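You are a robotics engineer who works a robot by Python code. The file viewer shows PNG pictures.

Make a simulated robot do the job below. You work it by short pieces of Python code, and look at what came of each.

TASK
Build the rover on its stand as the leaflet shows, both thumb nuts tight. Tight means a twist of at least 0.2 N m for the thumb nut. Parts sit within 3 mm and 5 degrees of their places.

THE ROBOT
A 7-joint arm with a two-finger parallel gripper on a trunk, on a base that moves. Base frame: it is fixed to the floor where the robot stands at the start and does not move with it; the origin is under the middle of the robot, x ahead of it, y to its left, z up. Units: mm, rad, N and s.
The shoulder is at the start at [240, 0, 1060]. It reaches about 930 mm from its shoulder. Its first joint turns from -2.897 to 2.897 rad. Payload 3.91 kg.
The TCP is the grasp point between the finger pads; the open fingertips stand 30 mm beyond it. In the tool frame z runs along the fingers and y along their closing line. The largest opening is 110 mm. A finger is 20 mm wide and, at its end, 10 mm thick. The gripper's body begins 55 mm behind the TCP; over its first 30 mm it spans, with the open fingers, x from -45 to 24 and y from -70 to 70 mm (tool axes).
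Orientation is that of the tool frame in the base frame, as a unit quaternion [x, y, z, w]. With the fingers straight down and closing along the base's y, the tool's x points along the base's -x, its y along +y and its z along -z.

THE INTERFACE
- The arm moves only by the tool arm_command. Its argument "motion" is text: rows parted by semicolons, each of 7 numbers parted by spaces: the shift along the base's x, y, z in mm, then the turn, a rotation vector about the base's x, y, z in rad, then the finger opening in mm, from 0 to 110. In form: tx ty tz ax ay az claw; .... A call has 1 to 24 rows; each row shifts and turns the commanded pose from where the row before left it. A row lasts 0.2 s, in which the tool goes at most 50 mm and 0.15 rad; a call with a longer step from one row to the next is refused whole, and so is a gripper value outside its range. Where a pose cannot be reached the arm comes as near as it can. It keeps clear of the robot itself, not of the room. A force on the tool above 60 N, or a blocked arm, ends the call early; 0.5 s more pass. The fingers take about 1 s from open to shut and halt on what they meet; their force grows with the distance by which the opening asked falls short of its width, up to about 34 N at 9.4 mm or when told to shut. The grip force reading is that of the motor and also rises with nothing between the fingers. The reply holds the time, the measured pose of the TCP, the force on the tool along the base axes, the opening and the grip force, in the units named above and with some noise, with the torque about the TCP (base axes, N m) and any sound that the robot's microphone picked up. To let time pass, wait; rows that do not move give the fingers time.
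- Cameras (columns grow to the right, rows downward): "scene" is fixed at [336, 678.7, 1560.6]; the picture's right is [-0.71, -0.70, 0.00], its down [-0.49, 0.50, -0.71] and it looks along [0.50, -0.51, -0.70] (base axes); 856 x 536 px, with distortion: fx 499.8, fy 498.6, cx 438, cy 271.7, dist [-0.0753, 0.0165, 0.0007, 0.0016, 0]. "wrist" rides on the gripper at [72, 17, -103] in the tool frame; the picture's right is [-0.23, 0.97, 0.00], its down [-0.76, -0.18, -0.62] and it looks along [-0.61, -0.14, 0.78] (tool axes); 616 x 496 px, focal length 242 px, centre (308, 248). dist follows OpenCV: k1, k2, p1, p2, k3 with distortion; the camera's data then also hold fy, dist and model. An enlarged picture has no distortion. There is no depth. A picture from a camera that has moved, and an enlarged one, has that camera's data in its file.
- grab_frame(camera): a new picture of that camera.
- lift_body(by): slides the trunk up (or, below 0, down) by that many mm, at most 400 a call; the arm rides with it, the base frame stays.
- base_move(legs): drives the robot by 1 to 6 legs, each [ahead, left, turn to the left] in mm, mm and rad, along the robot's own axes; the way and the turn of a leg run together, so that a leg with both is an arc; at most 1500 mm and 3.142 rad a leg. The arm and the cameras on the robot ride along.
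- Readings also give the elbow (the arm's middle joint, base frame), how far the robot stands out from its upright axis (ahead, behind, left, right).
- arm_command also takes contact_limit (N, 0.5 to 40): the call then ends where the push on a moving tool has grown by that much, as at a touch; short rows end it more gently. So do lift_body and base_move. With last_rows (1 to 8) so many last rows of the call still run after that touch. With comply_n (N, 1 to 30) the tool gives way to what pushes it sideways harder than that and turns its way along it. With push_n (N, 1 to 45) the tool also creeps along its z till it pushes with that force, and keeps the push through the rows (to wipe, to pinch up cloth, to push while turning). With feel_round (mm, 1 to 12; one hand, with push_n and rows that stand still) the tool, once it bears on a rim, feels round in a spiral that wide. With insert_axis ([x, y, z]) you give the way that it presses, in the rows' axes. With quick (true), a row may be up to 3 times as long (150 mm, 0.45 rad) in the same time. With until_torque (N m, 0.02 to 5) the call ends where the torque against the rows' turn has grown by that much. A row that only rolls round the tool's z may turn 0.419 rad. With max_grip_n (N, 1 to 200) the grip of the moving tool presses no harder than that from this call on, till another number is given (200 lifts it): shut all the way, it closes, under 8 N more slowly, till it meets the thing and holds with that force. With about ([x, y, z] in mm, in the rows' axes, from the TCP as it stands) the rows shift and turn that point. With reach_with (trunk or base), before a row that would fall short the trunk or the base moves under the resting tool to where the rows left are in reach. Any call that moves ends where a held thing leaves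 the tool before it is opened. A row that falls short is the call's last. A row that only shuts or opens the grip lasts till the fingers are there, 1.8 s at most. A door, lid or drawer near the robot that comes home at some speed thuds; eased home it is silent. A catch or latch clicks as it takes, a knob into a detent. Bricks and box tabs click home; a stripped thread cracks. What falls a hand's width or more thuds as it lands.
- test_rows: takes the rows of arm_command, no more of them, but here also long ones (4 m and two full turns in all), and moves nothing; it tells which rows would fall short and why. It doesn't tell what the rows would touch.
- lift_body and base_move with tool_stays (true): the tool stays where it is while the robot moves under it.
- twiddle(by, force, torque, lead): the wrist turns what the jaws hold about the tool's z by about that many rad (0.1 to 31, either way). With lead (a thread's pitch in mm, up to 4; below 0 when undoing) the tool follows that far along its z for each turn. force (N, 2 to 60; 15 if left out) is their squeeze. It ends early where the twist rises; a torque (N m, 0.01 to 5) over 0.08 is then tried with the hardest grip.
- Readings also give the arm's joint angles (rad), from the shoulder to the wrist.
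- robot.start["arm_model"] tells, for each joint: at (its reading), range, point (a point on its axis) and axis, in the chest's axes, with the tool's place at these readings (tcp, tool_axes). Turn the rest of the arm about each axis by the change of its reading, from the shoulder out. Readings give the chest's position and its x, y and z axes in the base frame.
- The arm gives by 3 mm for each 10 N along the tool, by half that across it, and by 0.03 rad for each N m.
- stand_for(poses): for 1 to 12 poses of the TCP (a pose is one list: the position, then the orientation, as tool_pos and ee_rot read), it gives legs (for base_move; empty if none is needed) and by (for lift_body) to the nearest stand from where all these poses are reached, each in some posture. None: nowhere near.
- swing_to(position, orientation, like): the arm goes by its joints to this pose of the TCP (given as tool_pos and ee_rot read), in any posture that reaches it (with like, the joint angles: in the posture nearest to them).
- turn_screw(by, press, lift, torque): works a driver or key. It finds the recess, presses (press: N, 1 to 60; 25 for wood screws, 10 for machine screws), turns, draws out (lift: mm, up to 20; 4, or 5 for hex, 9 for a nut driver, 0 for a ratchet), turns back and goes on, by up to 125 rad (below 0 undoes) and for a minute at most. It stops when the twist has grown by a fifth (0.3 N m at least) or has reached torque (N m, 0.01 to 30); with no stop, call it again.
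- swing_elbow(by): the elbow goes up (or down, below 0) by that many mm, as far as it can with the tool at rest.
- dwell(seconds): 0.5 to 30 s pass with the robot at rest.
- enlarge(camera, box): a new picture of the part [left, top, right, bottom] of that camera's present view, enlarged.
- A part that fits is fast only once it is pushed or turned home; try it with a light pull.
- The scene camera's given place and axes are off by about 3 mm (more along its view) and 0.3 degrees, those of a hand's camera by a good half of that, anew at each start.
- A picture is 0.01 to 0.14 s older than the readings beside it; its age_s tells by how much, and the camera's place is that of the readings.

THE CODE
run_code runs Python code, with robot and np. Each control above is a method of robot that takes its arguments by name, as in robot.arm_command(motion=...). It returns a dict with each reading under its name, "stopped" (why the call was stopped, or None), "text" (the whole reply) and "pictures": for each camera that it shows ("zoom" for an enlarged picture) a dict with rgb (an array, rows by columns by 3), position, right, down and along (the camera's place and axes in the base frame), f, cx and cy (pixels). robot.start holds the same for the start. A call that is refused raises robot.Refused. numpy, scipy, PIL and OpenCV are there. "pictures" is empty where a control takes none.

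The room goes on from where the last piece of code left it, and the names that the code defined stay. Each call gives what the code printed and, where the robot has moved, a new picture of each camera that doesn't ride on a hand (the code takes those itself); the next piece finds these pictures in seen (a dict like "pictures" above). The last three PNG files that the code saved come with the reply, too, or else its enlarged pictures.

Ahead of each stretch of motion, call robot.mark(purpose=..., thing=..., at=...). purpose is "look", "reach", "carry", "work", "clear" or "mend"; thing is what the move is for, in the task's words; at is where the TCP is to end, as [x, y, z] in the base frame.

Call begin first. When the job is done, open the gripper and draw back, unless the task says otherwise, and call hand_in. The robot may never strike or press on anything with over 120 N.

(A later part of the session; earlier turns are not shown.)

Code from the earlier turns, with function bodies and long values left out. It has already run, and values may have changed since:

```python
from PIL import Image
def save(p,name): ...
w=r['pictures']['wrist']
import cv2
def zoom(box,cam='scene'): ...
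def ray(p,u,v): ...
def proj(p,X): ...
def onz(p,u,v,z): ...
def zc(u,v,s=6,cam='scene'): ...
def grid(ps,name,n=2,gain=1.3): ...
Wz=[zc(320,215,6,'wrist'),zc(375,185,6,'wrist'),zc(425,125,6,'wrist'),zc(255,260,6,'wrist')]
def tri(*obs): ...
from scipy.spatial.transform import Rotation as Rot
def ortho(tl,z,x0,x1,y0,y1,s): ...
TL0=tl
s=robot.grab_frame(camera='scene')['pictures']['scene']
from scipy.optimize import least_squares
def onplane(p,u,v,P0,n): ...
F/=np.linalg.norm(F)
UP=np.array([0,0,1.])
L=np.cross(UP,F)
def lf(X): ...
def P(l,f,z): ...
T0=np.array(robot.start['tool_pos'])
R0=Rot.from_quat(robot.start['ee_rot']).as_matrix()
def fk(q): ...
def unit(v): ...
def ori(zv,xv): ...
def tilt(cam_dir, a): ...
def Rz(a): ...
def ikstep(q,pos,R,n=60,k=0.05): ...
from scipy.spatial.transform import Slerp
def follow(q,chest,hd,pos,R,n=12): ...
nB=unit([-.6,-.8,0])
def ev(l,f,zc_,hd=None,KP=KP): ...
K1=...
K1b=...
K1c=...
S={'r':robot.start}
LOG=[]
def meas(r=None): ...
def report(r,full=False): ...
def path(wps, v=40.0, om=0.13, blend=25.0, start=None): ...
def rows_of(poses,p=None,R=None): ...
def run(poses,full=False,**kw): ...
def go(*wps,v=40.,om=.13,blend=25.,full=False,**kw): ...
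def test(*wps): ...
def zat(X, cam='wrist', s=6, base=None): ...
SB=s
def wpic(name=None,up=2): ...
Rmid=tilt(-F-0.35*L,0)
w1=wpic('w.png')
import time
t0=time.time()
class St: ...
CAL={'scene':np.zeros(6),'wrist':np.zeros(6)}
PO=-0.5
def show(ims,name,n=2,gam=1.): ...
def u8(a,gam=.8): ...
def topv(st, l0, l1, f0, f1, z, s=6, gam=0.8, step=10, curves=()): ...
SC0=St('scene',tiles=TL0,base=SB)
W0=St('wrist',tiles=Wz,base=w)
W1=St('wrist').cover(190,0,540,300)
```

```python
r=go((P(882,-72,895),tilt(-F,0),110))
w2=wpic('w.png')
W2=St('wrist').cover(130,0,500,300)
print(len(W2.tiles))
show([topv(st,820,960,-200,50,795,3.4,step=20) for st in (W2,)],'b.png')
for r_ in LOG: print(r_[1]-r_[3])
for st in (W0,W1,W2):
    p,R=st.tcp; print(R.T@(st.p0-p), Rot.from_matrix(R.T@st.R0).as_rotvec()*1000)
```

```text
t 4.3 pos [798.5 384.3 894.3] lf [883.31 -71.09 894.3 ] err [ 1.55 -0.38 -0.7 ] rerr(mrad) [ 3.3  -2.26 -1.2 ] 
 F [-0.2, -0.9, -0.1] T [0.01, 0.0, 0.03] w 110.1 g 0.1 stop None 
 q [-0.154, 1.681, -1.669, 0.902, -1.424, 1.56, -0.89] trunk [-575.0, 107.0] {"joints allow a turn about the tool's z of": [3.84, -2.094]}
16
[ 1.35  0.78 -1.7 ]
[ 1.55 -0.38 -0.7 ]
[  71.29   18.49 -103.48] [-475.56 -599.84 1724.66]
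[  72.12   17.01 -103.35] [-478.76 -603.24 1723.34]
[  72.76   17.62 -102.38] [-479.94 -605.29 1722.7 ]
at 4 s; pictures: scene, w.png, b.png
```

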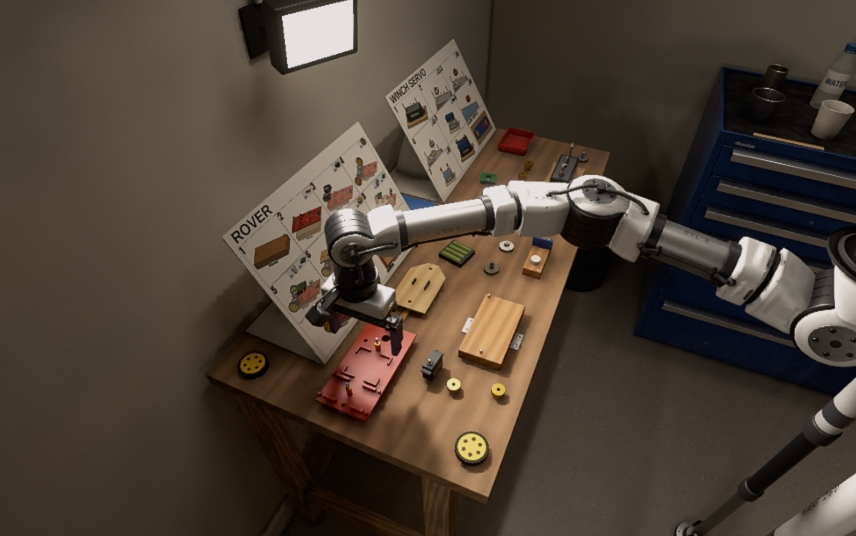

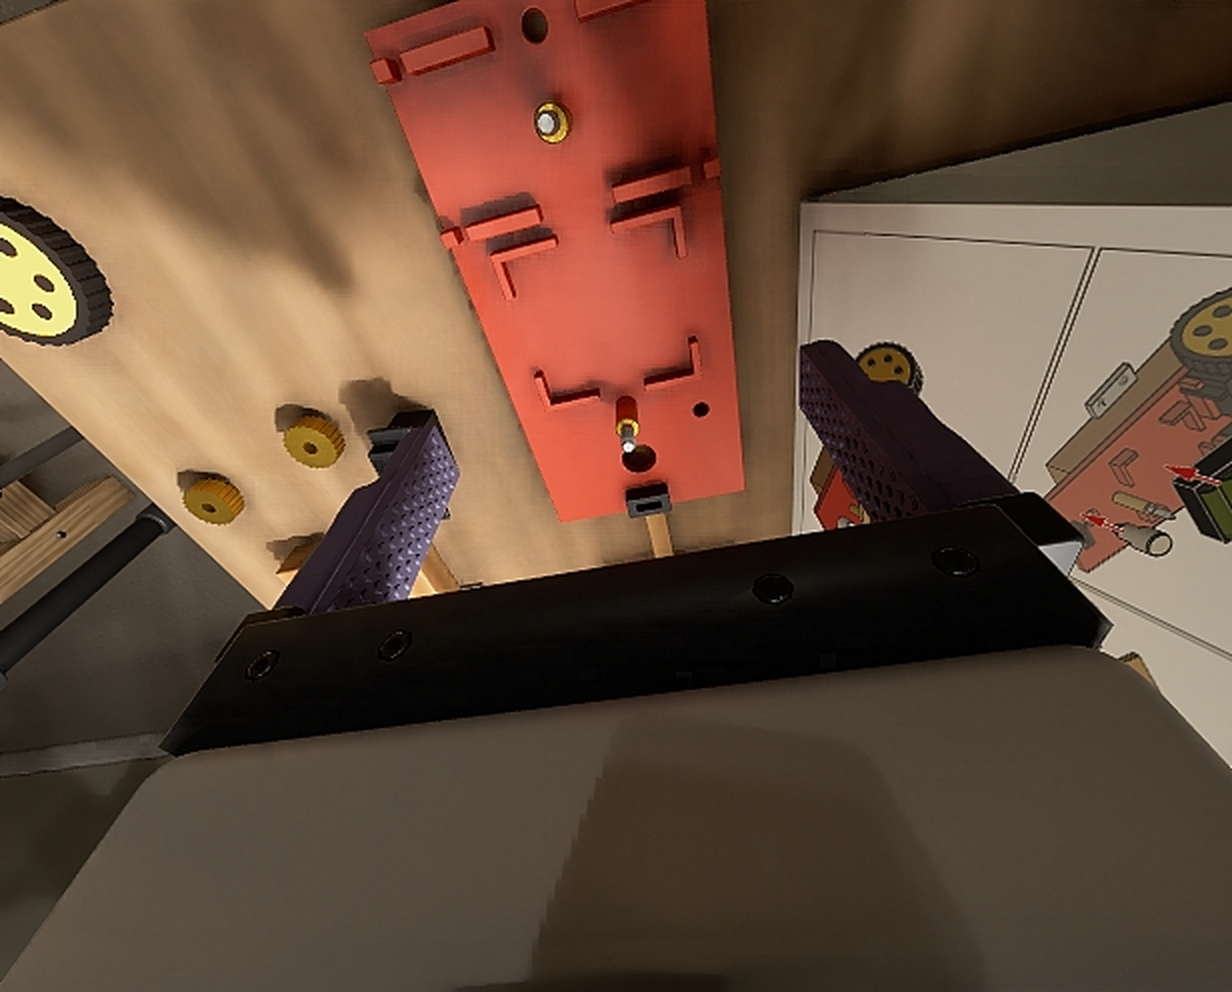

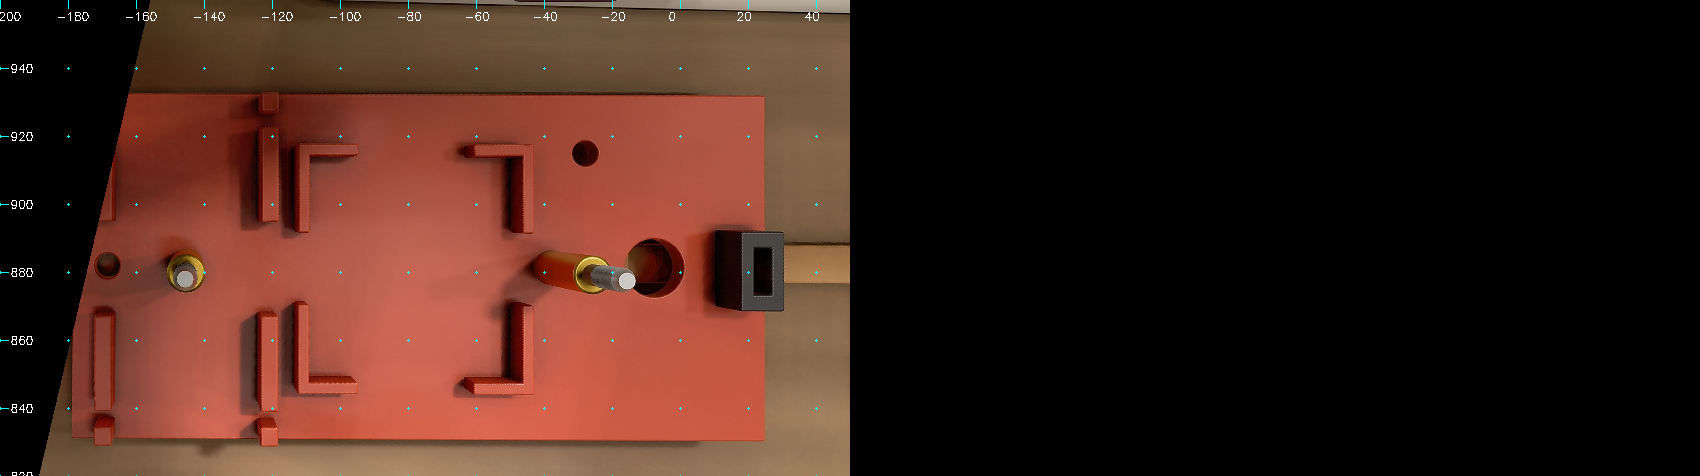

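```python
from scipy.ndimage import gaussian_filter1d
def edge(st,Pts,Ns,rng=1.5,sig=.15,pol=0,ds=.05):
    t=np.arange(-rng,rng+1e-6,ds); X=Pts[:,None,:]+Ns[:,None,:]*t[None,:,None]
    I=st.samp(X); g=gaussian_filter1d(I,sig/ds,axis=1,order=1,mode='nearest')
    m=np.linalg.norm(g,axis=2) if pol==0 else np.maximum(pol*g.sum(2),0)
    m[:,:3]=0;m[:,-3:]=0
    k=np.clip(m.argmax(1),1,len(t)-2);i=np.arange(len(k));a,b,c=m[i,k-1],m[i,k],m[i,k+1]
    off=np.clip((a-c)/(2*(a-2*b+c)-1e-9),-1,1)
    return t[k]+off*ds,b/ds
def basis(n):
    n=unit(n); a=F if abs(n@F)<.9 else L; a=unit(a-(a@n)*n); return a,np.cross(n,a)
def circ(st,C,r,rng=1.2,n=UP,pol=0,arc=(0,360),sig=None,fixr=False):
    a,b=basis(n); th=np.radians(np.linspace(arc[0],arc[1],60,endpoint=False)); N=np.cos(th)[:,None]*a+np.sin(th)[:,None]*b; C=np.array(C,float)
    sig=sig or max(.1,np.linalg.norm(C-st.p0)/st.base['f']/6*.9)
    for it in range(3):
        o,w_=edge(st,C+N*r,N,rng,sig,pol)
        A_=np.c_[np.cos(th),np.sin(th),np.ones(60)*(0 if fixr else 1)]
        res=least_squares(lambda x:A_@x-o,np.zeros(3),loss='cauchy',f_scale=.1+sig/2); x=res.x
        C=C+x[0]*a+x[1]*b; r=r+x[2]; rng=max(rng*.6,4*sig)
    return C,r,np.median(np.abs(res.fun))
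def line(st,A_,B_,n=UP,rng=1.5,pol=0,sig=None,k=40):
    A_=np.array(A_,float);B_=np.array(B_,float)
    sig=sig or max(.1,np.linalg.norm(A_-st.p0)/st.base['f']/6*.9)
    for it in range(2):
        N=unit(np.cross(n,B_-A_)); t=np.linspace(0,1,k); o,w_=edge(st,A_+t[:,None]*(B_-A_),np.tile(N,(k,1)),rng,sig,pol)
        res=least_squares(lambda x:x[0]*(1-t)+x[1]*t-o,np.ones(2)*np.median(o),loss='cauchy',f_scale=.1+sig/2)
        A_=A_+N*res.x[0];B_=B_+N*res.x[1]; rng=max(rng*.5,4*sig)
    return A_,B_,np.median(np.abs(res.fun))
def isect(l1,l2):
    d1=l1[1]-l1[0];d2=l2[1]-l2[0];t=np.linalg.lstsq(np.c_[d1,-d2],l2[0]-l1[0],rcond=None)[0];return l1[0]+d1*t[0]
def corner(st,X,d1,d2,n=UP,rng=1.5):
    return isect(line(st,X+unit(d1)*1.5,X+d1,n,rng),line(st,X+unit(d2)*1.5,X+d2,n,rng))
def ring(C,r,n=UP):
    a,b=basis(n);th=np.linspace(0,2*np.pi,49);return C+r*(np.cos(th)[:,None]*a+np.sin(th)[:,None]*b)
def patch(st,X,h=7,px=140,label='',curves=(),n=UP):
    a,b=basis(n); t=(np.arange(px)+.5)/px*2*h-h; im=u8(st.samp(X+t[None,:,None]*a-t[:,None,None]*b))
    c=px//2; cv2.drawMarker(im,(c,c),(0,255,0),cv2.MARKER_CROSS,7)
    for cu in curves:
        Q=st.plane(st.xy(np.array(cu)),X,n)-X; pts=np.stack([(Q@a+h)/2/h*px-.5,(h-Q@b)/2/h*px-.5],-1); cv2.polylines(im,[(pts*16).astype(np.int32)],False,(0,255,0),1,cv2.LINE_AA,4)
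    cv2.putText(im,label,(2,11),0,.4,(0,255,255)); return im
STS={'S':SC0,'0':W0,'1':W1,'2':W2}; OBS={}; PTS={}
def ob(sn,name,X): OBS[(sn,name)]=STS[sn].xy(X); PTS.setdefault(name,np.array(X,float))
# rough clicks from the rectified pictures
def c1(sn,name,u,v,ox,oy): ob(sn,name,P(790-(v-oy)/3.2,-70+(u-ox)/3.2,803))
for sn,(ox,oy),d in [('S',(0,0),dict(nutA=(124,446),nutB=(56,203),s1=(456,443),s2=(526,444),s3=(457,124),s4=(526,124),pinR=(343,266),pinF=(792,159),stNR=(292,405),stFR=(292,140),stNF=(789,406))),
 ('0',(832,0),dict(nutA=(961,465),nutB=(895,226),s1=(1307,471),s2=(1375,471),pinR=(1145,269),pinF=(1597,161),stNR=(1112,415),stFR=(1112,153),stNF=(1607,415))),
 ('1',(0,512),dict(nutA=(127,959),nutB=(61,721),s1=(463,945),s2=(530,945),s3=(464,637),s4=(531,637),pinR=(321,800),pinF=(777,693),stNR=(282,930),stFR=(283,665),stNF=(777,932)))]:
    for k,(u,v) in d.items(): c1(sn,k,u,v,ox,oy)
for sn,ox,d in [('S',0,dict(hR=(125,246),hF=(598,133),hC=(666,247),stud2=(641,192),stud1=(264,192),cNF=(775,417),cFF=(775,77))),('1',850,dict(hF=(1432,150),hC=(1501,264),stud2=(1410,200),cNF=(1609,434),cFF=(1611,94))),('2',0,dict(hR=(107,265),hF=(585,153),hC=(654,268),stud2=(627,281),stud1=(185,279),cNF=(764,440),cFF=(764,97)))]:
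    for k,(u,v) in d.items(): ob(sn,k,P(960-v/3.4,-200+(u-ox)/3.4,795))
LEVEL=[['s1','s2','s3','s4'],['stNR','stFR','stNF','stFF'],['hR','hF','hC','cNF','cFF','cNR'],['nutA','nutB'],['pinR','pinF'],['stud1','stud2']]
def BA(sig=.4,sp=.3,sr=.5,verbose=True,free=None):
    cnt={}
    for (sn,k) in OBS: cnt[k]=cnt.get(k,0)+1
    names=[k for k in cnt if cnt[k]>1]; wn=[n for n in STS if STS[n].cam=='wrist' and any(o[0]==n for o in OBS)]
    ob_=[(sn,k,xy) for (sn,k),xy in OBS.items() if k in names]
    def unpack(x):
        CAL['scene']=x[:6];CAL['wrist']=x[6:12]
        for i,n in enumerate(wn): STS[n].d=x[12+6*i:18+6*i]
        o=12+6*len(wn)
        for i,k in enumerate(names): PTS[k]=x[o+3*i:o+3*i+3]
    def f(x):
        unpack(x); po={n:STS[n].pose() for n in STS}; r=[]
        for sn,k,xy in ob_:
            p,R=po[sn];Y=(PTS[k]-p)@R; r+=list((Y[:2]/Y[2]-xy)*STS[sn].base['f']*6/(sig*3))
        r+=list(x[:6]/[3,3,5,5,5,5])+list(x[6:12]/[1.7,1.7,2.5,3,3,3])
        for n in wn: r+=list(STS[n].d/[sp,sp,sp,sr,sr,sr])
        for g in LEVEL:
            zs=np.array([PTS[k][2] for k in g if k in names])
            if len(zs)>1: r+=list((zs-zs.mean())/.15)
        return np.array(r)
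    x0=np.r_[CAL['scene'],CAL['wrist'],np.concatenate([STS[n].d for n in wn]),np.concatenate([PTS[k] for k in names])]
    res=least_squares(f,x0,loss='soft_l1',f_scale=2); r=f(res.x)
    cov=np.linalg.inv(res.jac.T@res.jac); sd=np.sqrt(np.diag(cov))
    print('scene',CAL['scene'],sd[:6]);print('wrist',CAL['wrist'],sd[6:12]); print('rms px',np.sqrt(np.mean(r[:2*len(ob_)]**2))*sig*3)
    for n in wn: print(n,STS[n].d)
    e=np.linalg.norm(r[:2*len(ob_)].reshape(-1,2),axis=1)*sig*3
    print('worst',[(ob_[i][0],ob_[i][1],round(e[i],1)) for i in np.argsort(-e)[:6]])
    if verbose:
        o=12+6*len(wn)
        for i,k in enumerate(names): print(k,lf(PTS[k]),sd[o+3*i:o+3*i+3])
BA()
```

```text
scene [ 0.31  2.87 -1.76 -1.16  2.03  1.33] [2.12 2.24 2.86 2.19 2.06 2.51]
wrist [-0.76  0.08 -1.09  1.03  2.34  2.56] [0.96 1.38 1.85 1.97 1.93 2.07]
rms px 0.40725939937003525
0 [-0.11  0.11 -0.02 -0.13 -0.17  0.16]
1 [ 0.13 -0.22 -0.18  0.26  0.21 -0.07]
2 [-0.04  0.11  0.18 -0.1   0.02 -0.02]
worst [('0', 'stNF', np.float64(1.3)), ('S', 'hR', np.float64(1.1)), ('0', 'stFR', np.float64(1.1)), ('S', 'stud2', np.float64(1.0)), ('1', 'stFR', np.float64(1.0)), ('0', 'pinR', np.float64(1.0))]
nutA [648.02 -30.54 794.95] [0.87 0.93 2.15]
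nutB [724.55 -51.71 794.95] [0.83 0.93 2.16]
s1 [649.78  82.28 784.64] [0.76 0.79 2.23]
s2 [649.67 104.54 784.64] [0.75 0.78 2.23]
s3 [751.93  82.78 784.63] [0.72 0.74 2.24]
s4 [751.91 104.97 784.63] [0.72 0.73 2.24]
pinR [701.28  26.11 812.25] [0.76 0.82 2.22]
pinF [733.8  164.4  812.26] [0.72 0.75 2.22]
stNR [659.74  16.66 803.72] [0.8  0.85 2.19]
stFR [742.34  16.98 803.69] [0.75 0.81 2.19]
stNF [659.15 171.12 803.74] [0.73 0.78 2.19]
hR [ 882.37 -168.75  799.  ] [0.97 1.18 2.11]
hF [914.74 -30.39 798.99] [0.78 0.97 2.11]
hC [881.43 -10.4  798.96] [0.74 0.93 2.11]
stud2 [881.6  -40.56 834.05] [0.78 0.96 2.06]
stud1 [ 882.14 -145.83  834.06] [0.93 1.15 2.07]
cNF [831.74  21.11 799.  ] [0.7  0.89 2.11]
cFF [930.97  21.64 798.96] [0.76 0.91 2.11]
at 4 s; pictures: none, as the robot has not moved
```

```python
for st in (W0,W1,W2):
    p,R=st.cmd; print('cmd',R.T@(st.p0-p), Rot.from_matrix(R.T@st.R0).as_rotvec()*1000, st.p0-R@np.array([72,17,-103])-p)
for r_,st in zip([robot.start['joint angles']]+[x[5] for x in LOG],(W0,W1,W2)):
    p,R,_,_=fk(np.array(r_)); p=p+[140,0,1060]; print('fk',R.T@(st.p0-p), Rot.from_matrix(R.T@st.R0).as_rotvec()*1000)
FT=[zc(215,235,6,'wrist'),zc(412,190,6,'wrist')]
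show([cv2.resize(u8(t['rgb'],.6),None,fx=1.4,fy=1.4,interpolation=cv2.INTER_CUBIC) for t in FT],'a.png')
SC1=St('scene',base=SB); SC1.around([P(820,-90,860),P(950,-50,960),P(820,-50,960),P(950,-90,860)])
def view(st,X,h=40,px=800,curves=(),gam=.7,pts=(),hy=None):
    # perspective crop about X, h = half width in mm at X
    p,R=st.pose(); dist=(X-p)@R[:,2]; c=st.xy(X); hy=hy or h; py=int(px*hy/h); k=2*h/dist/px
    G=np.stack(np.meshgrid(c[0]+(np.arange(px)+.5-px/2)*k,c[1]+(np.arange(py)+.5-py/2)*k),-1); im=u8(st.samp_xy(G),gam)
    for cu in curves:
        q=(st.xy(np.array(cu))-c)/k+[px/2-.5,py/2-.5]; cv2.polylines(im,[(q*16).astype(np.int32)],False,(0,255,0),1,cv2.LINE_AA,4)
    for X_ in pts:
        q=(st.xy(np.array(X_))-c)/k+[px/2-.5,py/2-.5]; cv2.drawMarker(im,tuple(int(round(v)) for v in q),(0,255,255),cv2.MARKER_CROSS,9)
    view.last=lambda u,v,c=c,k=k,px=px,py=py: c+(np.array([u,v])+.5-[px/2,py/2])*k
    return im
def fingers(p,R,w):
    out=[]
    for sg in (1,-1):
        y=sg*w/2; out.append([p+R@np.array(v) for v in [(10,y,-20),(10,y,30),(-10,y,30),(-10,y,-20)]]); out.append([p+R@np.array(v) for v in [(10,y,30),(10,y+sg*10,30),(-10,y+sg*10,30),(-10,y,30)]])
    return out
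show([view(SC1,S['cp'],90,1500,fingers(S['cp'],S['cR'],110),hy=55)],'b.png',1)
```

```text
cmd [  71.29   18.49 -103.48] [-475.56 -599.84 1724.66] [0.71 1.49 0.48]
cmd [  71.22   19.03 -102.  ] [-471.41 -602.53 1726.29] [ 2.05  0.72 -1.  ]
cmd [  71.6    18.68 -101.9 ] [-479.98 -601.31 1725.42] [ 1.71  0.23 -1.1 ]
fk [  72.42   18.58 -102.52] [-474.96 -601.44 1723.31]
fk [  72.72   16.68 -103.16] [-478.07 -601.89 1723.32]
fk [  71.9    17.57 -103.44] [-479.32 -604.4  1725.27]
at 4 s; pictures: a.png, b.png
```

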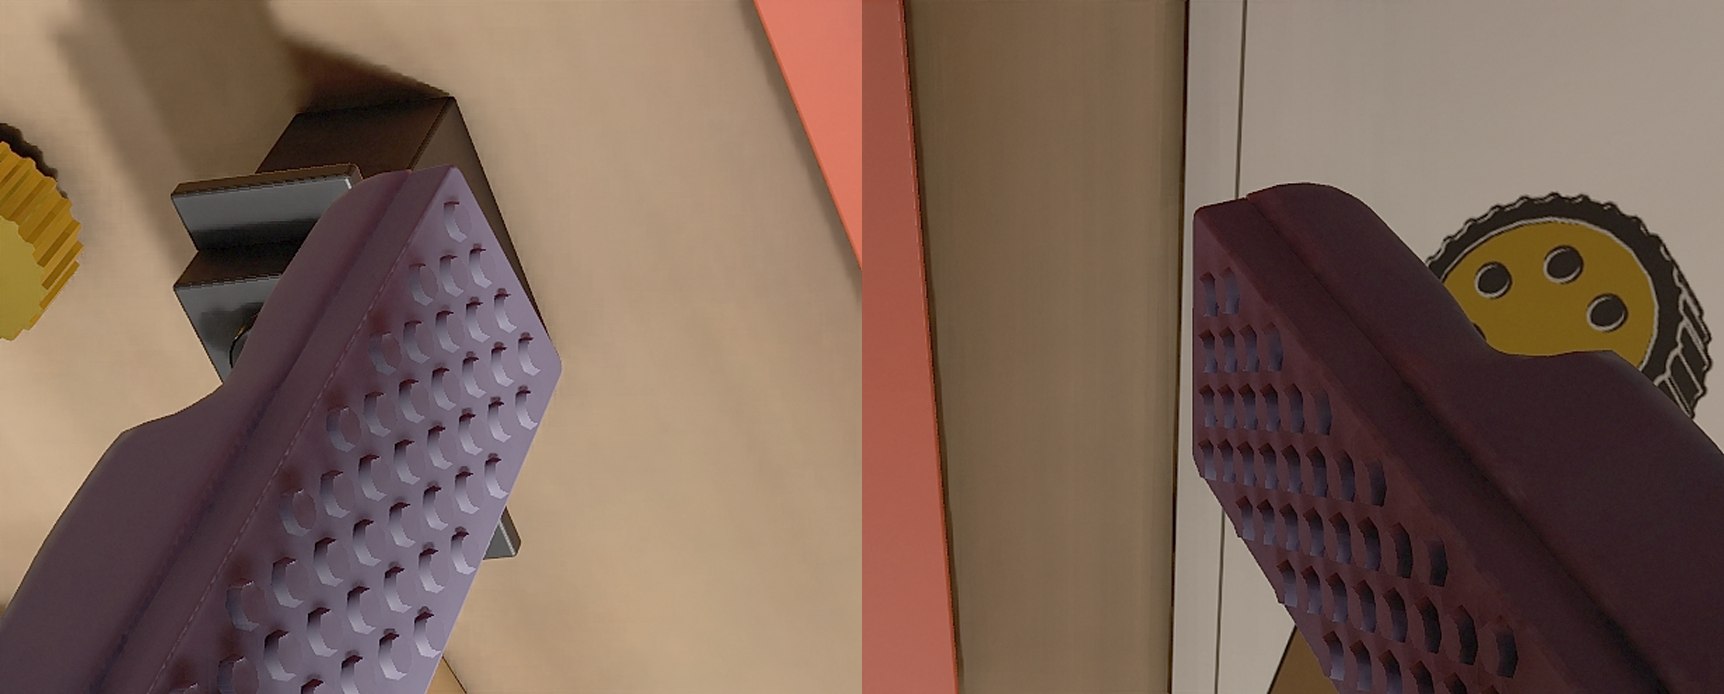

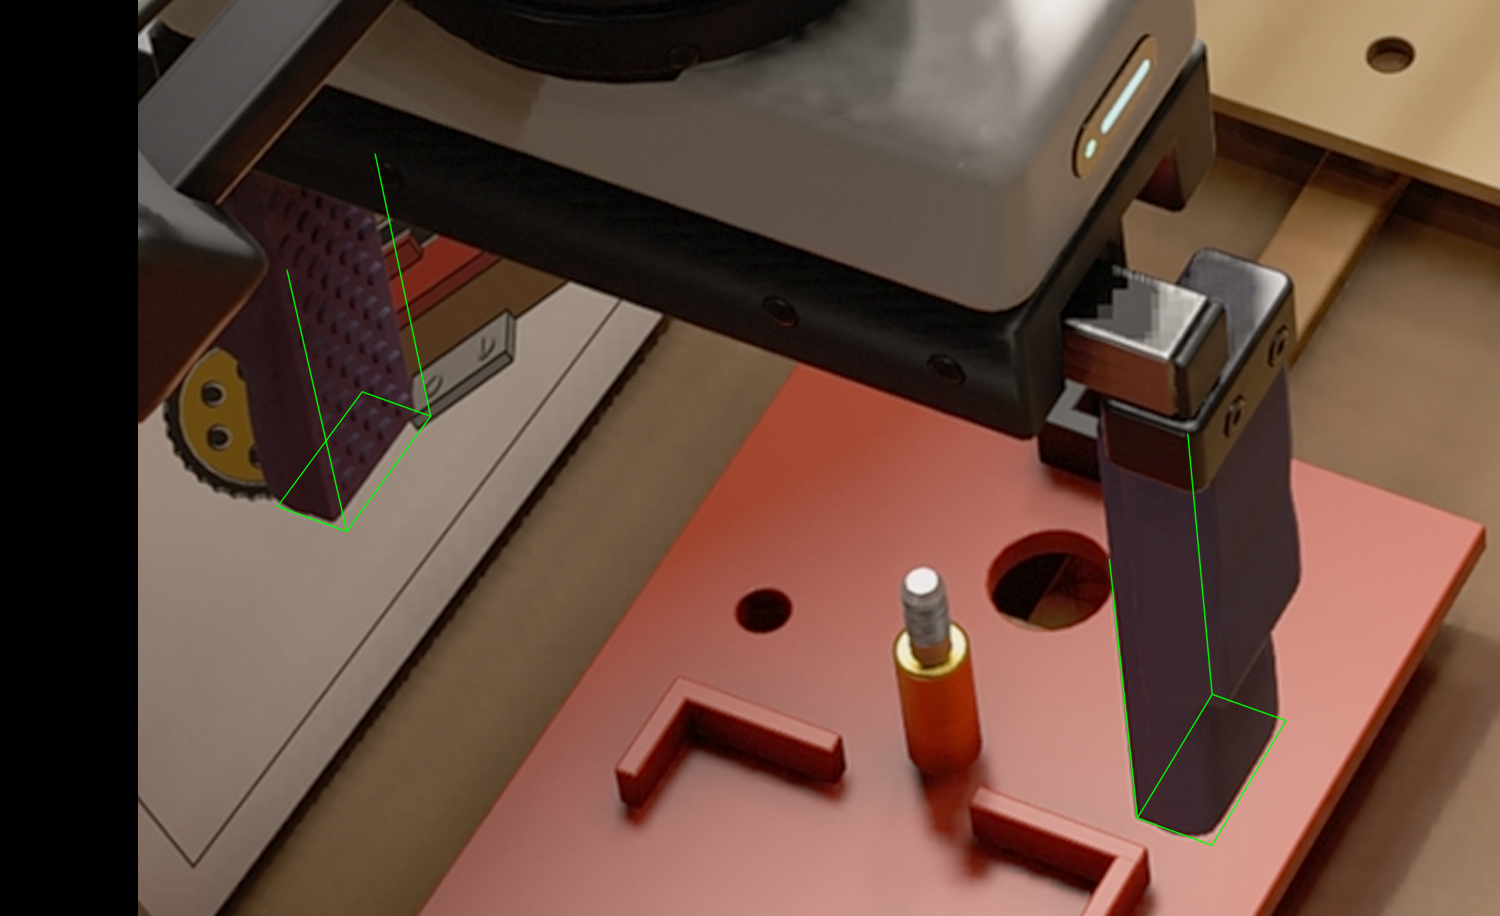

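```python
MT=np.array([72.,17.3,-103.]); MR=Rot.from_rotvec(np.array([-478.0,-602.7,1723.7])/1000).as_matrix()
def txy(t,u,v): return np.array([(u+.5-t['cx'])/t['f'],(v+.5-t['cy'])/t['f']])
FC=[txy(FT[0],456/1.4,167/1.4),txy(FT[0],561/1.4,364/1.4),txy(FT[1],334/1.4,208/1.4),txy(FT[1],331/1.4,458/1.4)]
def toolray(xy):
    c=CAL['wrist']; return MT+MR@c[:3], MR@Rot.from_rotvec(c[3:]/1000).as_matrix()@np.r_[xy,1]
for xy in FC:
    p,d=toolray(xy); print(p+d*(30-p[2])/d[2])
def tcp_of(st):
    R=st.R0@Rot.from_rotvec(st.d[3:]/1000).as_matrix()@MR.T; return st.p0+st.R0@st.d[:3]-R@MT,R
# refine with edge fits
RAD=dict(nutA=3.2,nutB=3.2,hR=3.8,hF=3.8,hC=8.5,s1=3.3,s2=3.3,s3=3.3,s4=3.3,stud1=2.3,stud2=2.3)
ims=[]
W0.tiles=Wz
for k in ['nutA','nutB','hR','hF','hC','stud1','stud2']:
    for sn in 'S012':
        st=STS[sn]
        if (sn,k) in OBS or (sn=='2' and k in('nutA','nutB')):
            C,r,e=circ(st,PTS[k],RAD[k],rng=.9); ob(sn,k,C); ims.append(patch(st,C,RAD[k]+3,200,'%s %s r%.2f e%.2f'%(sn,k,r,e),[ring(C,r)]))
PTS['cNR']=P(832.5,-178.5,799)
for k,d1,d2,sns in [('cNF',L*20,-F*20,'S12'),('cFF',-L*20,-F*20,'S12'),('cNR',L*20,F*6,'S2')]:
    for sn in sns:
        st=STS[sn]; C=corner(st,PTS[k],d1,d2,rng=.9); ob(sn,k,C); ims.append(patch(st,C,6,200,sn+' '+k))
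show(ims,'a.png',8)
BA(sig=.25)
for xy in FC:
    p,d=toolray(xy); print(p+d*(30-p[2])/d[2])
```

```text
[  9.79 -56.43  30.  ]
[ -9.07 -56.47  30.  ]
[10.03 56.11 30.  ]
[-9.33 55.94 30.  ]
scene [ 0.22  2.59 -1.53 -1.66  2.09  2.17] [1.91 1.86 2.59 1.57 1.8  2.06]
wrist [-1.04  0.09 -0.98  1.69  3.17  3.34] [0.87 1.33 1.75 1.56 1.65 1.94]
rms px 0.3488354774705322
0 [-0.12  0.16 -0.06 -0.19 -0.21  0.33]
1 [ 0.15 -0.34 -0.11  0.23  0.24 -0.21]
2 [-0.06  0.14  0.17  0.    0.05 -0.03]
worst [('0', 'stNF', np.float64(1.0)), ('0', 'stFR', np.float64(1.0)), ('0', 'pinR', np.float64(1.0)), ('1', 'stFR', np.float64(0.9)), ('S', 'stNF', np.float64(0.8)), ('S', 'stFR', np.float64(0.7))]
nutA [647.92 -30.77 795.02] [0.78 0.84 2.02]
nutB [724.44 -51.87 795.01] [0.76 0.84 2.01]
s1 [649.86  82.08 784.31] [0.67 0.69 2.07]
s2 [649.75 104.33 784.3 ] [0.66 0.68 2.07]
s3 [752.01  82.65 784.29] [0.61 0.65 2.08]
s4 [751.99 104.83 784.28] [0.6  0.63 2.08]
pinR [701.36  25.93 812.01] [0.68 0.73 2.06]
pinF [733.82 164.17 812.02] [0.6  0.61 2.06]
stNR [659.82  16.46 803.48] [0.72 0.76 2.04]
stFR [742.42  16.82 803.41] [0.67 0.73 2.05]
stNF [659.19 170.83 803.49] [0.64 0.64 2.05]
hR [ 882.31 -168.83  799.22] [0.94 1.08 2.01]
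hF [914.52 -30.44 799.19] [0.75 0.87 2.01]
hC [881.39 -10.56 799.18] [0.7  0.83 2.01]
stud2 [881.53 -40.65 834.23] [0.74 0.87 1.98]
stud1 [ 882.05 -145.81  834.33] [0.9  1.05 1.99]
cNF [831.44  20.86 799.28] [0.65 0.77 2.01]
cFF [930.96  21.4  799.21] [0.72 0.82 2.01]
cNR [ 832.7  -178.88  799.15] [0.95 1.07 2.  ]
[  9.92 -56.45  30.  ]
[ -8.91 -56.48  30.  ]
[10.08 55.97 30.  ]
[-9.26 55.8  30.  ]
at 4 s; pictures: a.png
```

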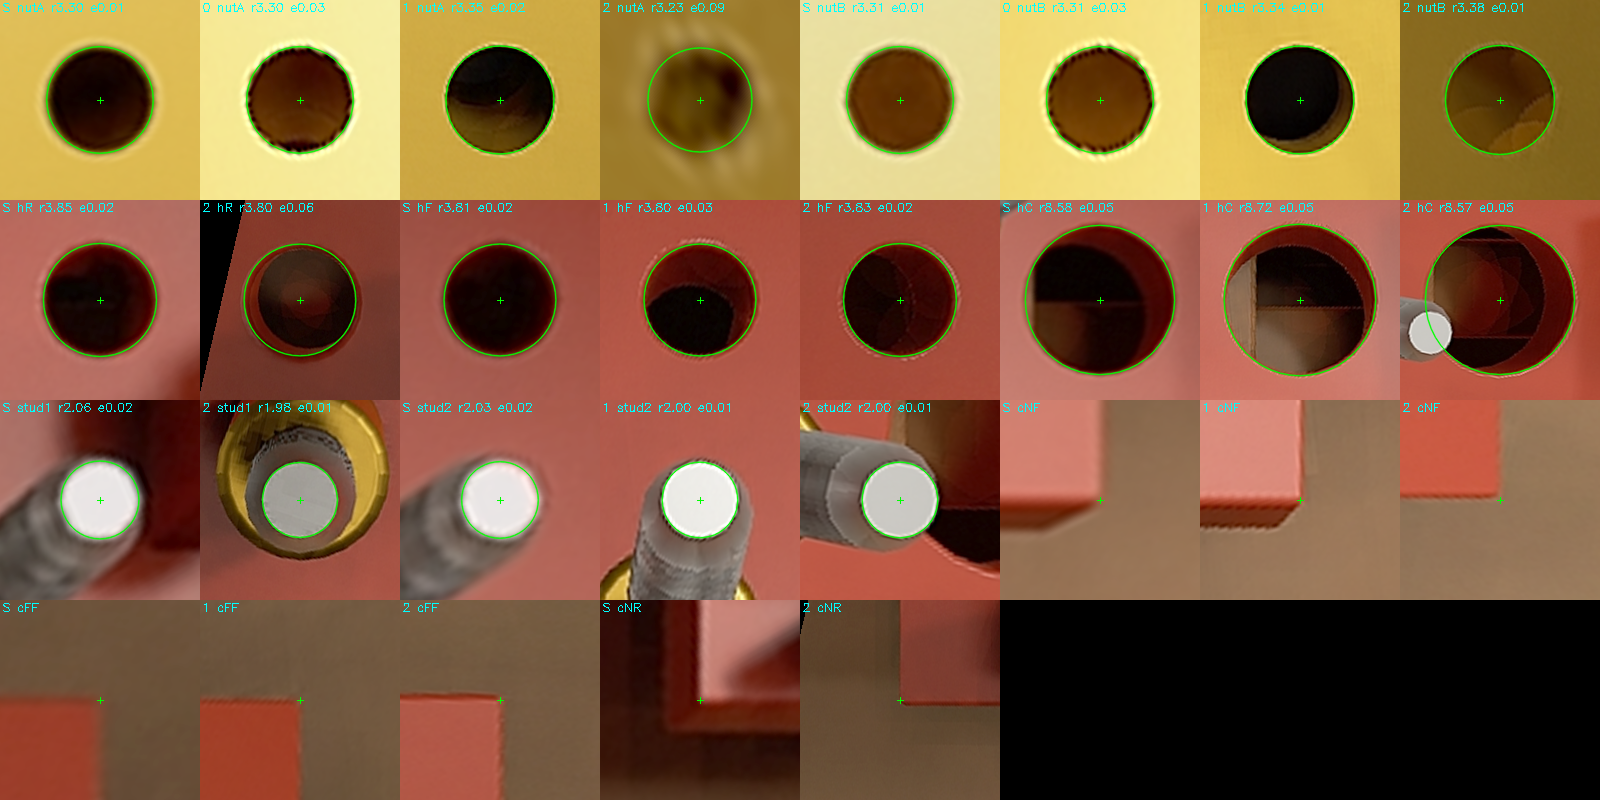

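```python
import inspect
def BA(sig=.25,sp=.3,sr=.7,verbose=True):
    cnt={}
    for (sn,k) in OBS: cnt[k]=cnt.get(k,0)+1
    names=[k for k in cnt if cnt[k]>1]; wn=[n for n in STS if STS[n].cam=='wrist' and any(o[0]==n for o in OBS)]
    ob_=[(sn,k,xy) for (sn,k),xy in OBS.items() if k in names]; o=14+6*len(wn)
    def unpack(x):
        CAL['scene']=x[:6].copy();CAL['wrist']=x[6:12].copy()
        for i,n in enumerate(wn): STS[n].d=x[14+6*i:20+6*i].copy()
        for i,k in enumerate(names): PTS[k]=x[o+3*i:o+3*i+3].copy()
    def f(x):
        unpack(x); po={n:STS[n].pose() for n in STS}; r=[]
        for sn,k,xy in ob_:
            p,R=po[sn];Y=(PTS[k]-p)@R; r+=list((Y[:2]/Y[2]-xy)*STS[sn].base['f']*6/(sig*3))
        r+=list(x[:6]/[3,3,5,5,5,5])+list(x[6:12]/[1.7,1.7,2.5,3,3,3])
        for n in wn: r+=list(STS[n].d/[sp,sp,sp,sr,sr,sr])
        for g in LEVEL:
            zs=np.array([PTS[k][2] for k in g if k in names])
            if len(zs)>1: r+=list((zs-zs.mean())/.15)
        for xy,(sx,sy) in zip(FC,[(1,-1),(-1,-1),(1,1),(-1,1)]):
            p,d=toolray(xy); X=p+d*(30-p[2])/d[2]; r+=[(X[0]-sx*x[12])/.4,(X[1]-sy*x[13])/.4]
        r+=[(x[13]-56)/.6]
        return np.array(r)
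    x0=np.r_[CAL['scene'],CAL['wrist'],9.5,56,np.concatenate([STS[n].d for n in wn]),np.concatenate([PTS[k] for k in names])]
    res=least_squares(f,x0,loss='soft_l1',f_scale=2); r=f(res.x)
    sd=np.sqrt(np.diag(np.linalg.inv(res.jac.T@res.jac)))
    print('scene',CAL['scene'],sd[:6]);print('wrist',CAL['wrist'],sd[6:12],'finger',res.x[12:14]); print('rms px',np.sqrt(np.mean(r[:2*len(ob_)]**2))*sig*3)
    for n in wn: print(n,STS[n].d)
    e=np.linalg.norm(r[:2*len(ob_)].reshape(-1,2),axis=1)*sig*3
    print('worst',[(ob_[i][0],ob_[i][1],round(float(e[i]),1)) for i in np.argsort(-e)[:6]])
    if verbose:
        for i,k in enumerate(names):
            if verbose is True or k in verbose: print(k,lf(PTS[k]),sd[o+3*i:o+3*i+3])
ims=[]
for k in ['pinR','pinF']:
    for sn in 'S01':
        st=STS[sn]; C,r,e=circ(st,PTS[k],1.9,rng=.7,pol=-1); ob(sn,k,C); ims.append(patch(st,C,6,200,'%s %s r%.2f e%.2f'%(sn,k,r,e),[ring(C,r)]))
del OBS[('2','nutA')]
BA()
show(ims,'a.png',6)
print(tcp_of(W2)[0]-S['cp'],1000*Rot.from_matrix(tcp_of(W2)[1]@S['cR'].T).as_rotvec())
# table height from the stand's lower edge and the tabs
for st in (SC0,W1):
    pass
n_=-F; 
for st,nm in ((SC0,'S'),(W1,'1')):
    a=line(st,P(675,16.5,781),P(730,16.7,781),n=F,rng=3); print(nm,lf(a[0]),lf(a[1]),a[2])
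a=line(W0,P(659.6,25,781),P(659.4,65,781),n=L,rng=3); print(lf(a[0]),lf(a[1]),a[2])
show([patch(SC0,P(700,16.6,792),25,500,n=F),patch(W0,P(659.6,45,792),25,500,n=L),patch(SC0,P(882,-179,790),60,500,n=F)],'b.png',3)
```

```text
scene [ 0.08  2.14 -0.55 -1.9   2.09  2.15] [1.55 1.48 2.03 1.57 1.63 1.7 ]
wrist [-0.54  0.36 -0.53  1.76  2.49  3.05] [0.32 0.33 1.19 1.54 1.3  1.53] finger [ 9.53 56.09]
rms px 0.332205376747547
0 [-0.13  0.16 -0.06 -0.41 -0.46  0.59]
1 [ 0.16 -0.3  -0.11  0.49  0.4  -0.25]
2 [-0.09  0.11  0.15  0.04  0.15 -0.13]
worst [('0', 'stFR', 1.1), ('0', 'stNF', 1.0), ('1', 'stFR', 0.9), ('S', 'stNF', 0.9), ('0', 'stNR', 0.7), ('S', 'stFR', 0.7)]
nutA [648.32 -30.45 795.09] [0.47 0.55 0.95]
nutB [724.81 -51.5  795.08] [0.41 0.54 0.95]
s1 [650.26  82.35 784.36] [0.48 0.53 1.01]
s2 [650.14 104.59 784.34] [0.49 0.53 1.01]
s3 [752.34  82.9  784.34] [0.43 0.51 1.02]
s4 [752.31 105.07 784.33] [0.45 0.52 1.02]
pinR [701.72  26.24 812.24] [0.41 0.51 1.03]
pinF [733.97 164.3  812.26] [0.5  0.55 1.04]
stNR [660.23  16.77 803.52] [0.45 0.52 1.  ]
stFR [742.77  17.14 803.44] [0.4  0.51 1.01]
stNF [659.59 171.05 803.51] [0.53 0.57 1.01]
hR [ 882.56 -168.32  799.22] [0.44 0.69 1.  ]
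hF [914.72 -30.08 799.2 ] [0.41 0.59 1.01]
hC [881.63 -10.22 799.19] [0.38 0.56 1.  ]
stud2 [881.79 -40.27 834.2 ] [0.37 0.57 0.99]
stud1 [ 882.32 -145.32  834.3 ] [0.41 0.66 1.02]
cNF [831.72  21.18 799.29] [0.36 0.54 1.  ]
cFF [931.14  21.7  799.2 ] [0.44 0.58 1.01]
cNR [ 832.97 -178.37  799.15] [0.47 0.68 0.99]
[ 1.57 -0.03 -1.16] [ 0.45 -2.51 -0.73]
S [675.    16.5  780.37] [730.    16.7  780.46] 0.03155407115000868
1 [675.    16.5  778.97] [730.    16.7  779.19] 0.09540827033529642
[659.6  25.  780.5] [659.4   65.   780.56] 0.035270376388396876
at 4 s; pictures: a.png, b.png
```

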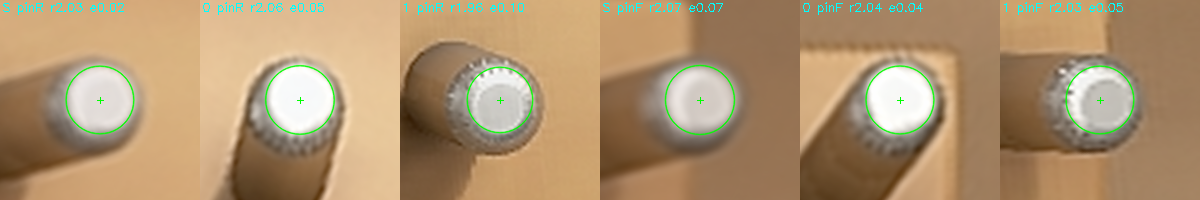

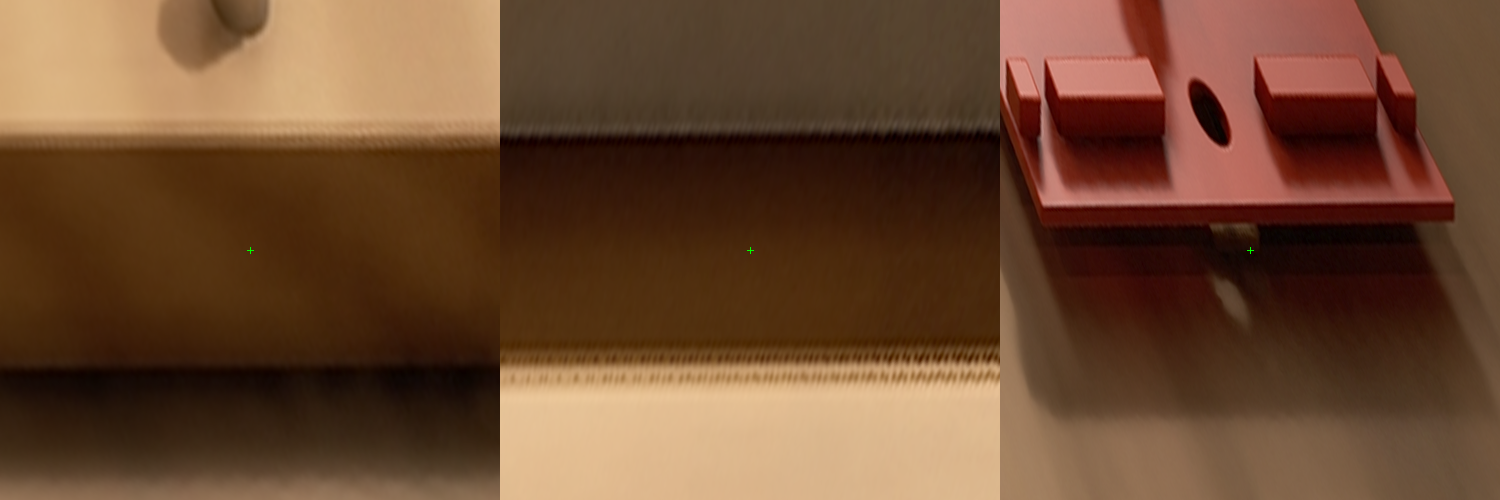

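```python
ZT=780.
S['off']=np.array([1.5,0.,-1.0]); S['roff']=np.array([1.5,-2.3,-.8])/1000
def T(p,R,w=None): return (np.asarray(p,float)-S['off'],Rot.from_rotvec(-S['roff']).as_matrix()@R,w)
def cur(): return S['cp']+S['off'],Rot.from_rotvec(S['roff']).as_matrix()@S['cR']
def grip(w,**kw):
    r=robot.arm_command(motion='0 0 0 0 0 0 %.1f'%w,**kw); S['w']=w; return report(r)
fc=unit(PTS['hC']-PTS['hR']); fc[2]=0
Rg=tilt(-fc,0); pg=P(882.05,-80,821)
robot.mark(purpose='reach',thing='chassis',at=list(pg))
go(T(pg+[0,0,35],Rg,110),T(pg,Rg,110),v=18)
r=grip(0,max_grip_n=30)
W3=St('wrist').cover(130,0,500,300); wpic('w.png'); STS['3']=W3
print(tcp_of(W3)[0]-S['cp'],1000*Rot.from_matrix(tcp_of(W3)[1]@S['cR'].T).as_rotvec())
```

```text
t 5.9 pos [794.7 390.8 821. ] lf [882.1  -78.52 821.  ] err [ 2.08 -1.36 -1.  ] rerr(mrad) [ 3.15 -3.43  3.9 ] 
 F [-0.7, 0.0, -0.1] T [0.03, 0.03, -0.02] w 110.1 g 0.0 stop None 
 q [-0.168, 1.587, -1.714, 0.904, -1.47, 1.466, -0.873] trunk [-575.0, 107.0] {"joints allow a turn about the tool's z of": [3.84, -2.094]}
t 6.9 pos [794.8 391.  820.9] lf [882.27 -78.67 820.9 ] err [ 2.18 -1.16 -1.1 ] rerr(mrad) [ 2.01 -5.08 -3.31] 
 F [-0.5, -0.3, -0.5] T [-0.03, 0.02, -0.01] w 99.6 g 29.7 stop None 
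 q [-0.169, 1.587, -1.716, 0.902, -1.47, 1.466, -0.864] trunk [-575.0, 107.0] {'mean force': [0.16, -0.1, 0.12], "joints allow a turn about the tool's z of": [3.84, -2.094]}
[0.34 0.23 0.75] [ 2.34 -3.36 -4.86]
at 7 s; pictures: scene, w.png
```

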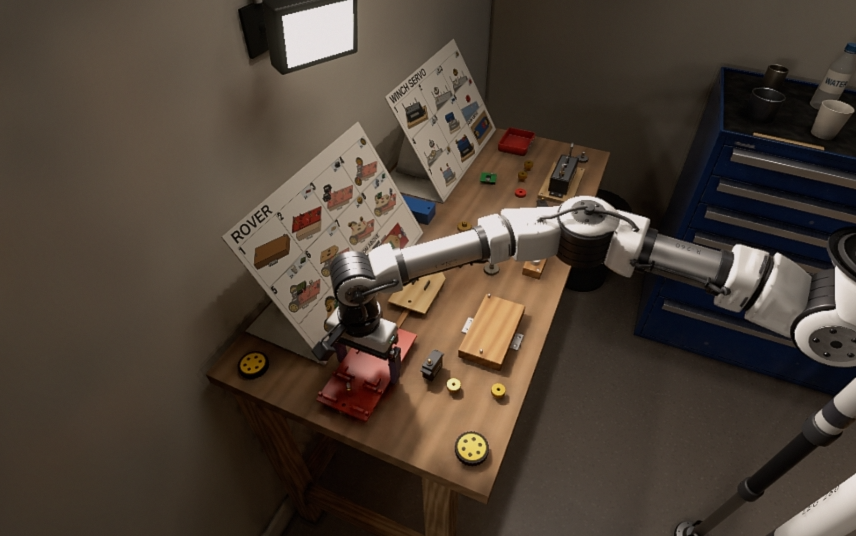

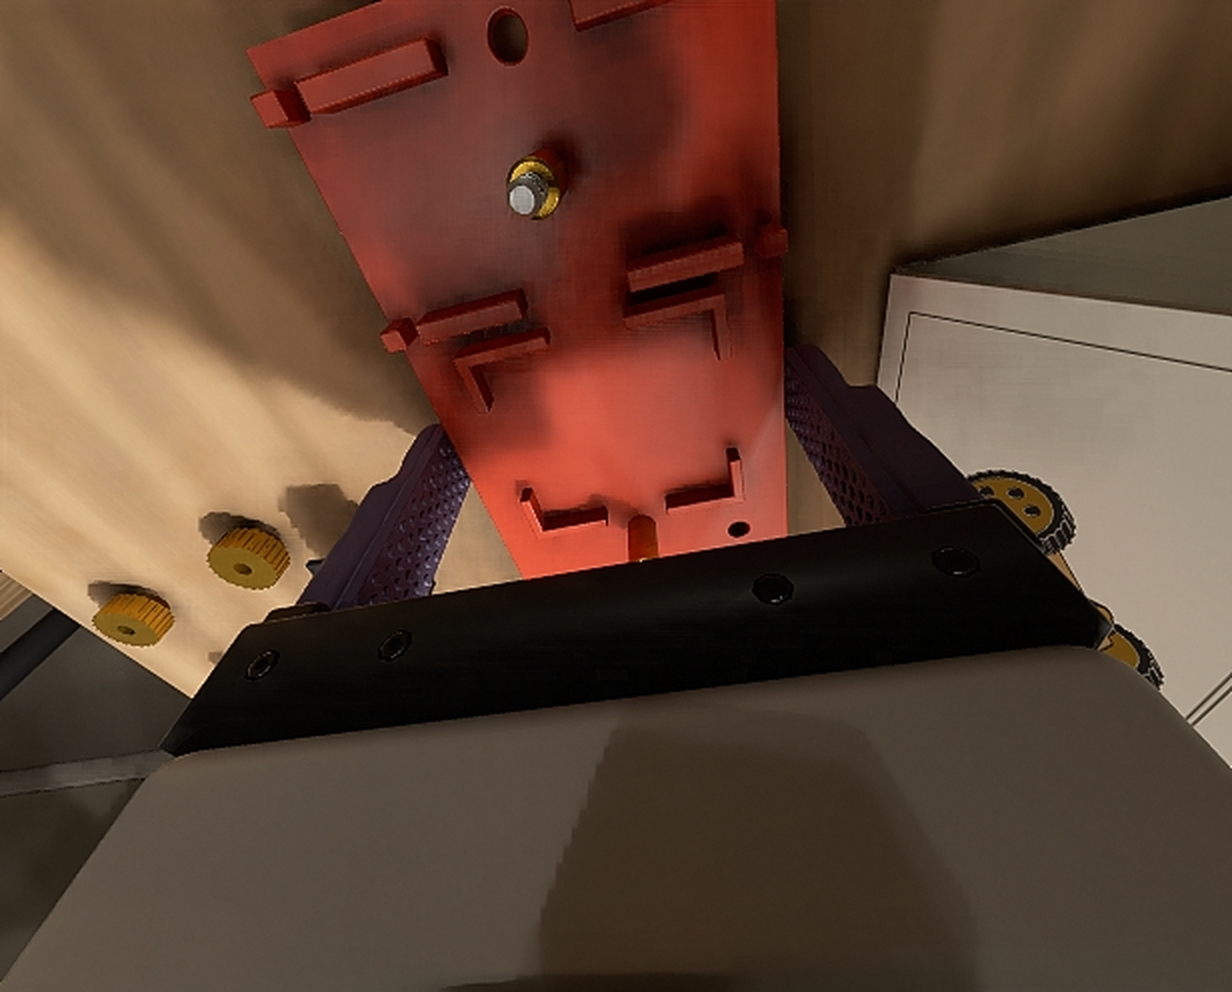

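```python
def pnp(st,obs,d0=None,sp=3,sr=10):
    def f(d):
        p,R=st.pose(d=d); r=[]
        for X,xy in obs:
            Y=(X-p)@R; r+=list((Y[:2]/Y[2]-xy)*st.base['f']*6/1.)
        return np.r_[r,d/[sp,sp,sp,sr,sr,sr]]
    res=least_squares(f,st.d,loss='soft_l1'); st.d=res.x
    print('pnp d',res.x,'res',np.linalg.norm(res.fun[:-6].reshape(-1,2),axis=1),'sd',np.sqrt(np.diag(np.linalg.inv(res.jac.T@res.jac))))
SC2=St('scene',base=SB).shoot(PTS['hR']+10*F,PTS['cNF'])
ims=[];new={}
for k in ['hR','stud1']:
    C,r,e=circ(SC2,PTS[k],{'hR':3.8,'stud1':2.}[k],rng=1.2); new[k]=C; print(k,lf(C)-lf(PTS[k]),r,e); ims.append(patch(SC2,C,7,200,k,[ring(C,r)]))
for k,d1,d2 in [('cNF',L*20,-F*20),('cNR',L*20,F*6)]:
    C=corner(SC2,PTS[k],d1,d2,rng=1.2); print(k,lf(C)-lf(PTS[k]));ims.append(patch(SC2,C,7,200,k))
W3.shoot(PTS['nutA'],PTS['nutB'])
obs=[]
for k,r0 in [('hR',3.8),('stud1',2.),('hF',3.8),('nutB',3.3)]:
    C,r,e=circ(W3,PTS[k],r0,rng=1.5 if k!='nutB' else 2.5); print(k,lf(C)-lf(PTS[k]),r,e); ims.append(patch(W3,C,7,200,k,[ring(C,r)])); obs.append((PTS[k],W3.xy(C)))
show(ims,'a.png',4); 
CH_OBS={k:o[1] for k,o in zip(['hR','stud1','hF'],obs)}
pnp(W3,obs)
print(tcp_of(W3)[0]-S['cp'],1000*Rot.from_matrix(tcp_of(W3)[1]@S['cR'].T).as_rotvec())
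```

```text
hR [-1.12  0.27  0.  ] 3.771449021072529 0.0477983995153924
stud1 [-0.77  0.17  0.  ] 2.1221205564024985 0.12361486012278976
cNF [-1.1   0.05  0.  ]
cNR [-1.29  0.08  0.  ]
hR [-0.64  0.28  0.  ] 3.295907620535914 0.08160376030803954
stud1 [-1.    0.08  0.  ] 1.993651345254893 0.011504435099466017
hF [-0.91  0.97  0.  ] 3.8702783368507263 0.03397873386104852
nutB [-1.05  0.3   0.  ] 3.3948069087755877 0.019785167975452878
pnp d [ 1.27 -0.02  0.13  4.1  -2.71 -3.32] res [2.55 0.89 0.66 0.73] sd [0.15 0.18 0.11 1.15 0.88 1.06]
[1.19 0.7  0.34] [ 5.86  1.33 -3.96]
at 7 s; pictures: a.png
```

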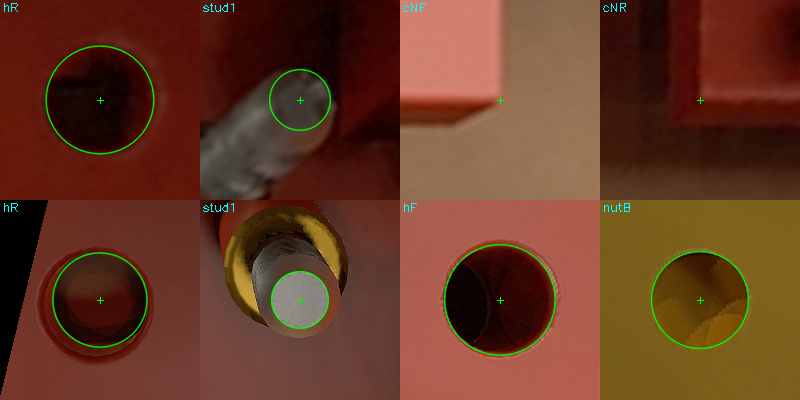

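```python
SC2.shoot(PTS['nutB'])
C,r,e=circ(SC2,PTS['nutB'],3.3); print('static nutB',lf(C)-lf(PTS['nutB']))
CH0={k:PTS[k].copy() for k in ['hR','hF','hC','stud1','stud2','cNF','cFF','cNR']}
sh=P(-1.1,.15,0)
W3.d=np.zeros(6)
pnp(W3,[(CH0['stud1']+sh,CH_OBS['stud1']),(CH0['hF']+sh,CH_OBS['hF']),obs[3]],sp=.5,sr=1.5)
pt,Rt=tcp_of(W3); print(pt-S['cp'],1000*Rot.from_matrix(Rt@S['cR'].T).as_rotvec())
# chassis in tool frame
CHT={k:Rt.T@(v+sh-pt) for k,v in CH0.items()}; print(CHT)
S['off']=np.array([0.8,.3,0.]); S['roff']=np.array([2.,-2.5,-3])/1000
a1=CH0['hF']-CH0['hR'];a2=PTS['pinF']-PTS['pinR']; dy=np.arctan2(a2[1],a2[0])-np.arctan2(a1[1],a1[0]); print('dyaw',dy)
Rp=Rz(dy)@Rt; mid=(PTS['pinF']+PTS['pinR'])/2; mid[2]=808.
pp=mid-Rp@(CHT['hR']+CHT['hF'])/2; print(lf(pp))
robot.mark(purpose='carry',thing='chassis',at=list(pp))
go(T(pt+[0,0,50]-8*L,Rt,0),T(pp+[0,0,45]+15*L-15*F,Rp,0),T(pp+[0,0,13],Rp,0),v=30)
W4=St('wrist').cover(130,0,500,300); wpic('w.png'); STS['4']=W4
print(tcp_of(W4)[0]-S['cp'],1000*Rot.from_matrix(tcp_of(W4)[1]@S['cR'].T).as_rotvec())
SC3=St('scene',base=SB).shoot(PTS['pinR']+20*F,PTS['pinF'])
show([view(SC3,PTS['pinR']+20*F,80,1200,hy=50)],'a.png',1)
```

```text
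static nutB [0.15 0.01 0.  ]
pnp d [-0.2  -0.32  0.75  0.6   0.78 -1.16] res [0.12 0.3  0.33] sd [0.11 0.22 0.15 1.34 0.69 0.84]
[ 0.25  0.06 -0.09] [ 2.92 -3.17 -3.46]
{'hR': array([87.64, -0.23, 22.79]), 'hF': array([-50.32,  33.12,  22.71]), 'hC': array([-70.46,   0.2 ,  22.66]), 'stud1': array([ 64.67,  -0.22, -12.32]), 'stud2': array([-40.37,   0.15, -12.33]), 'cNF': array([-102.29,  -49.44,   22.46]), 'cFF': array([-101.96,   49.98,   22.67]), 'cNR': array([ 97.27, -49.9 ,  22.8 ])}
dyaw 0.0009227759607649544
[701.22 113.83 830.71]
t 9.9 pos [695.3 143.1 845.7] lf [700.2  116.79 845.7 ] err [ 0.91 -2.83  1.99] rerr(mrad) [ 1.09 -4.42 -3.77] 
 F [-0.1, -0.2, -1.6] T [-0.01, 0.02, 0.0] w 99.5 g 30.3 stop None 
 q [0.632, 1.7, -1.688, 1.894, -1.485, 1.417, -0.681] trunk [-575.0, 107.0] {"joints allow a turn about the tool's z of": [3.84, -2.269]}
[ 0.14 -0.63  2.34] [ 1.54 -3.41 -5.37]
at 10 s; pictures: scene, w.png, a.png
```

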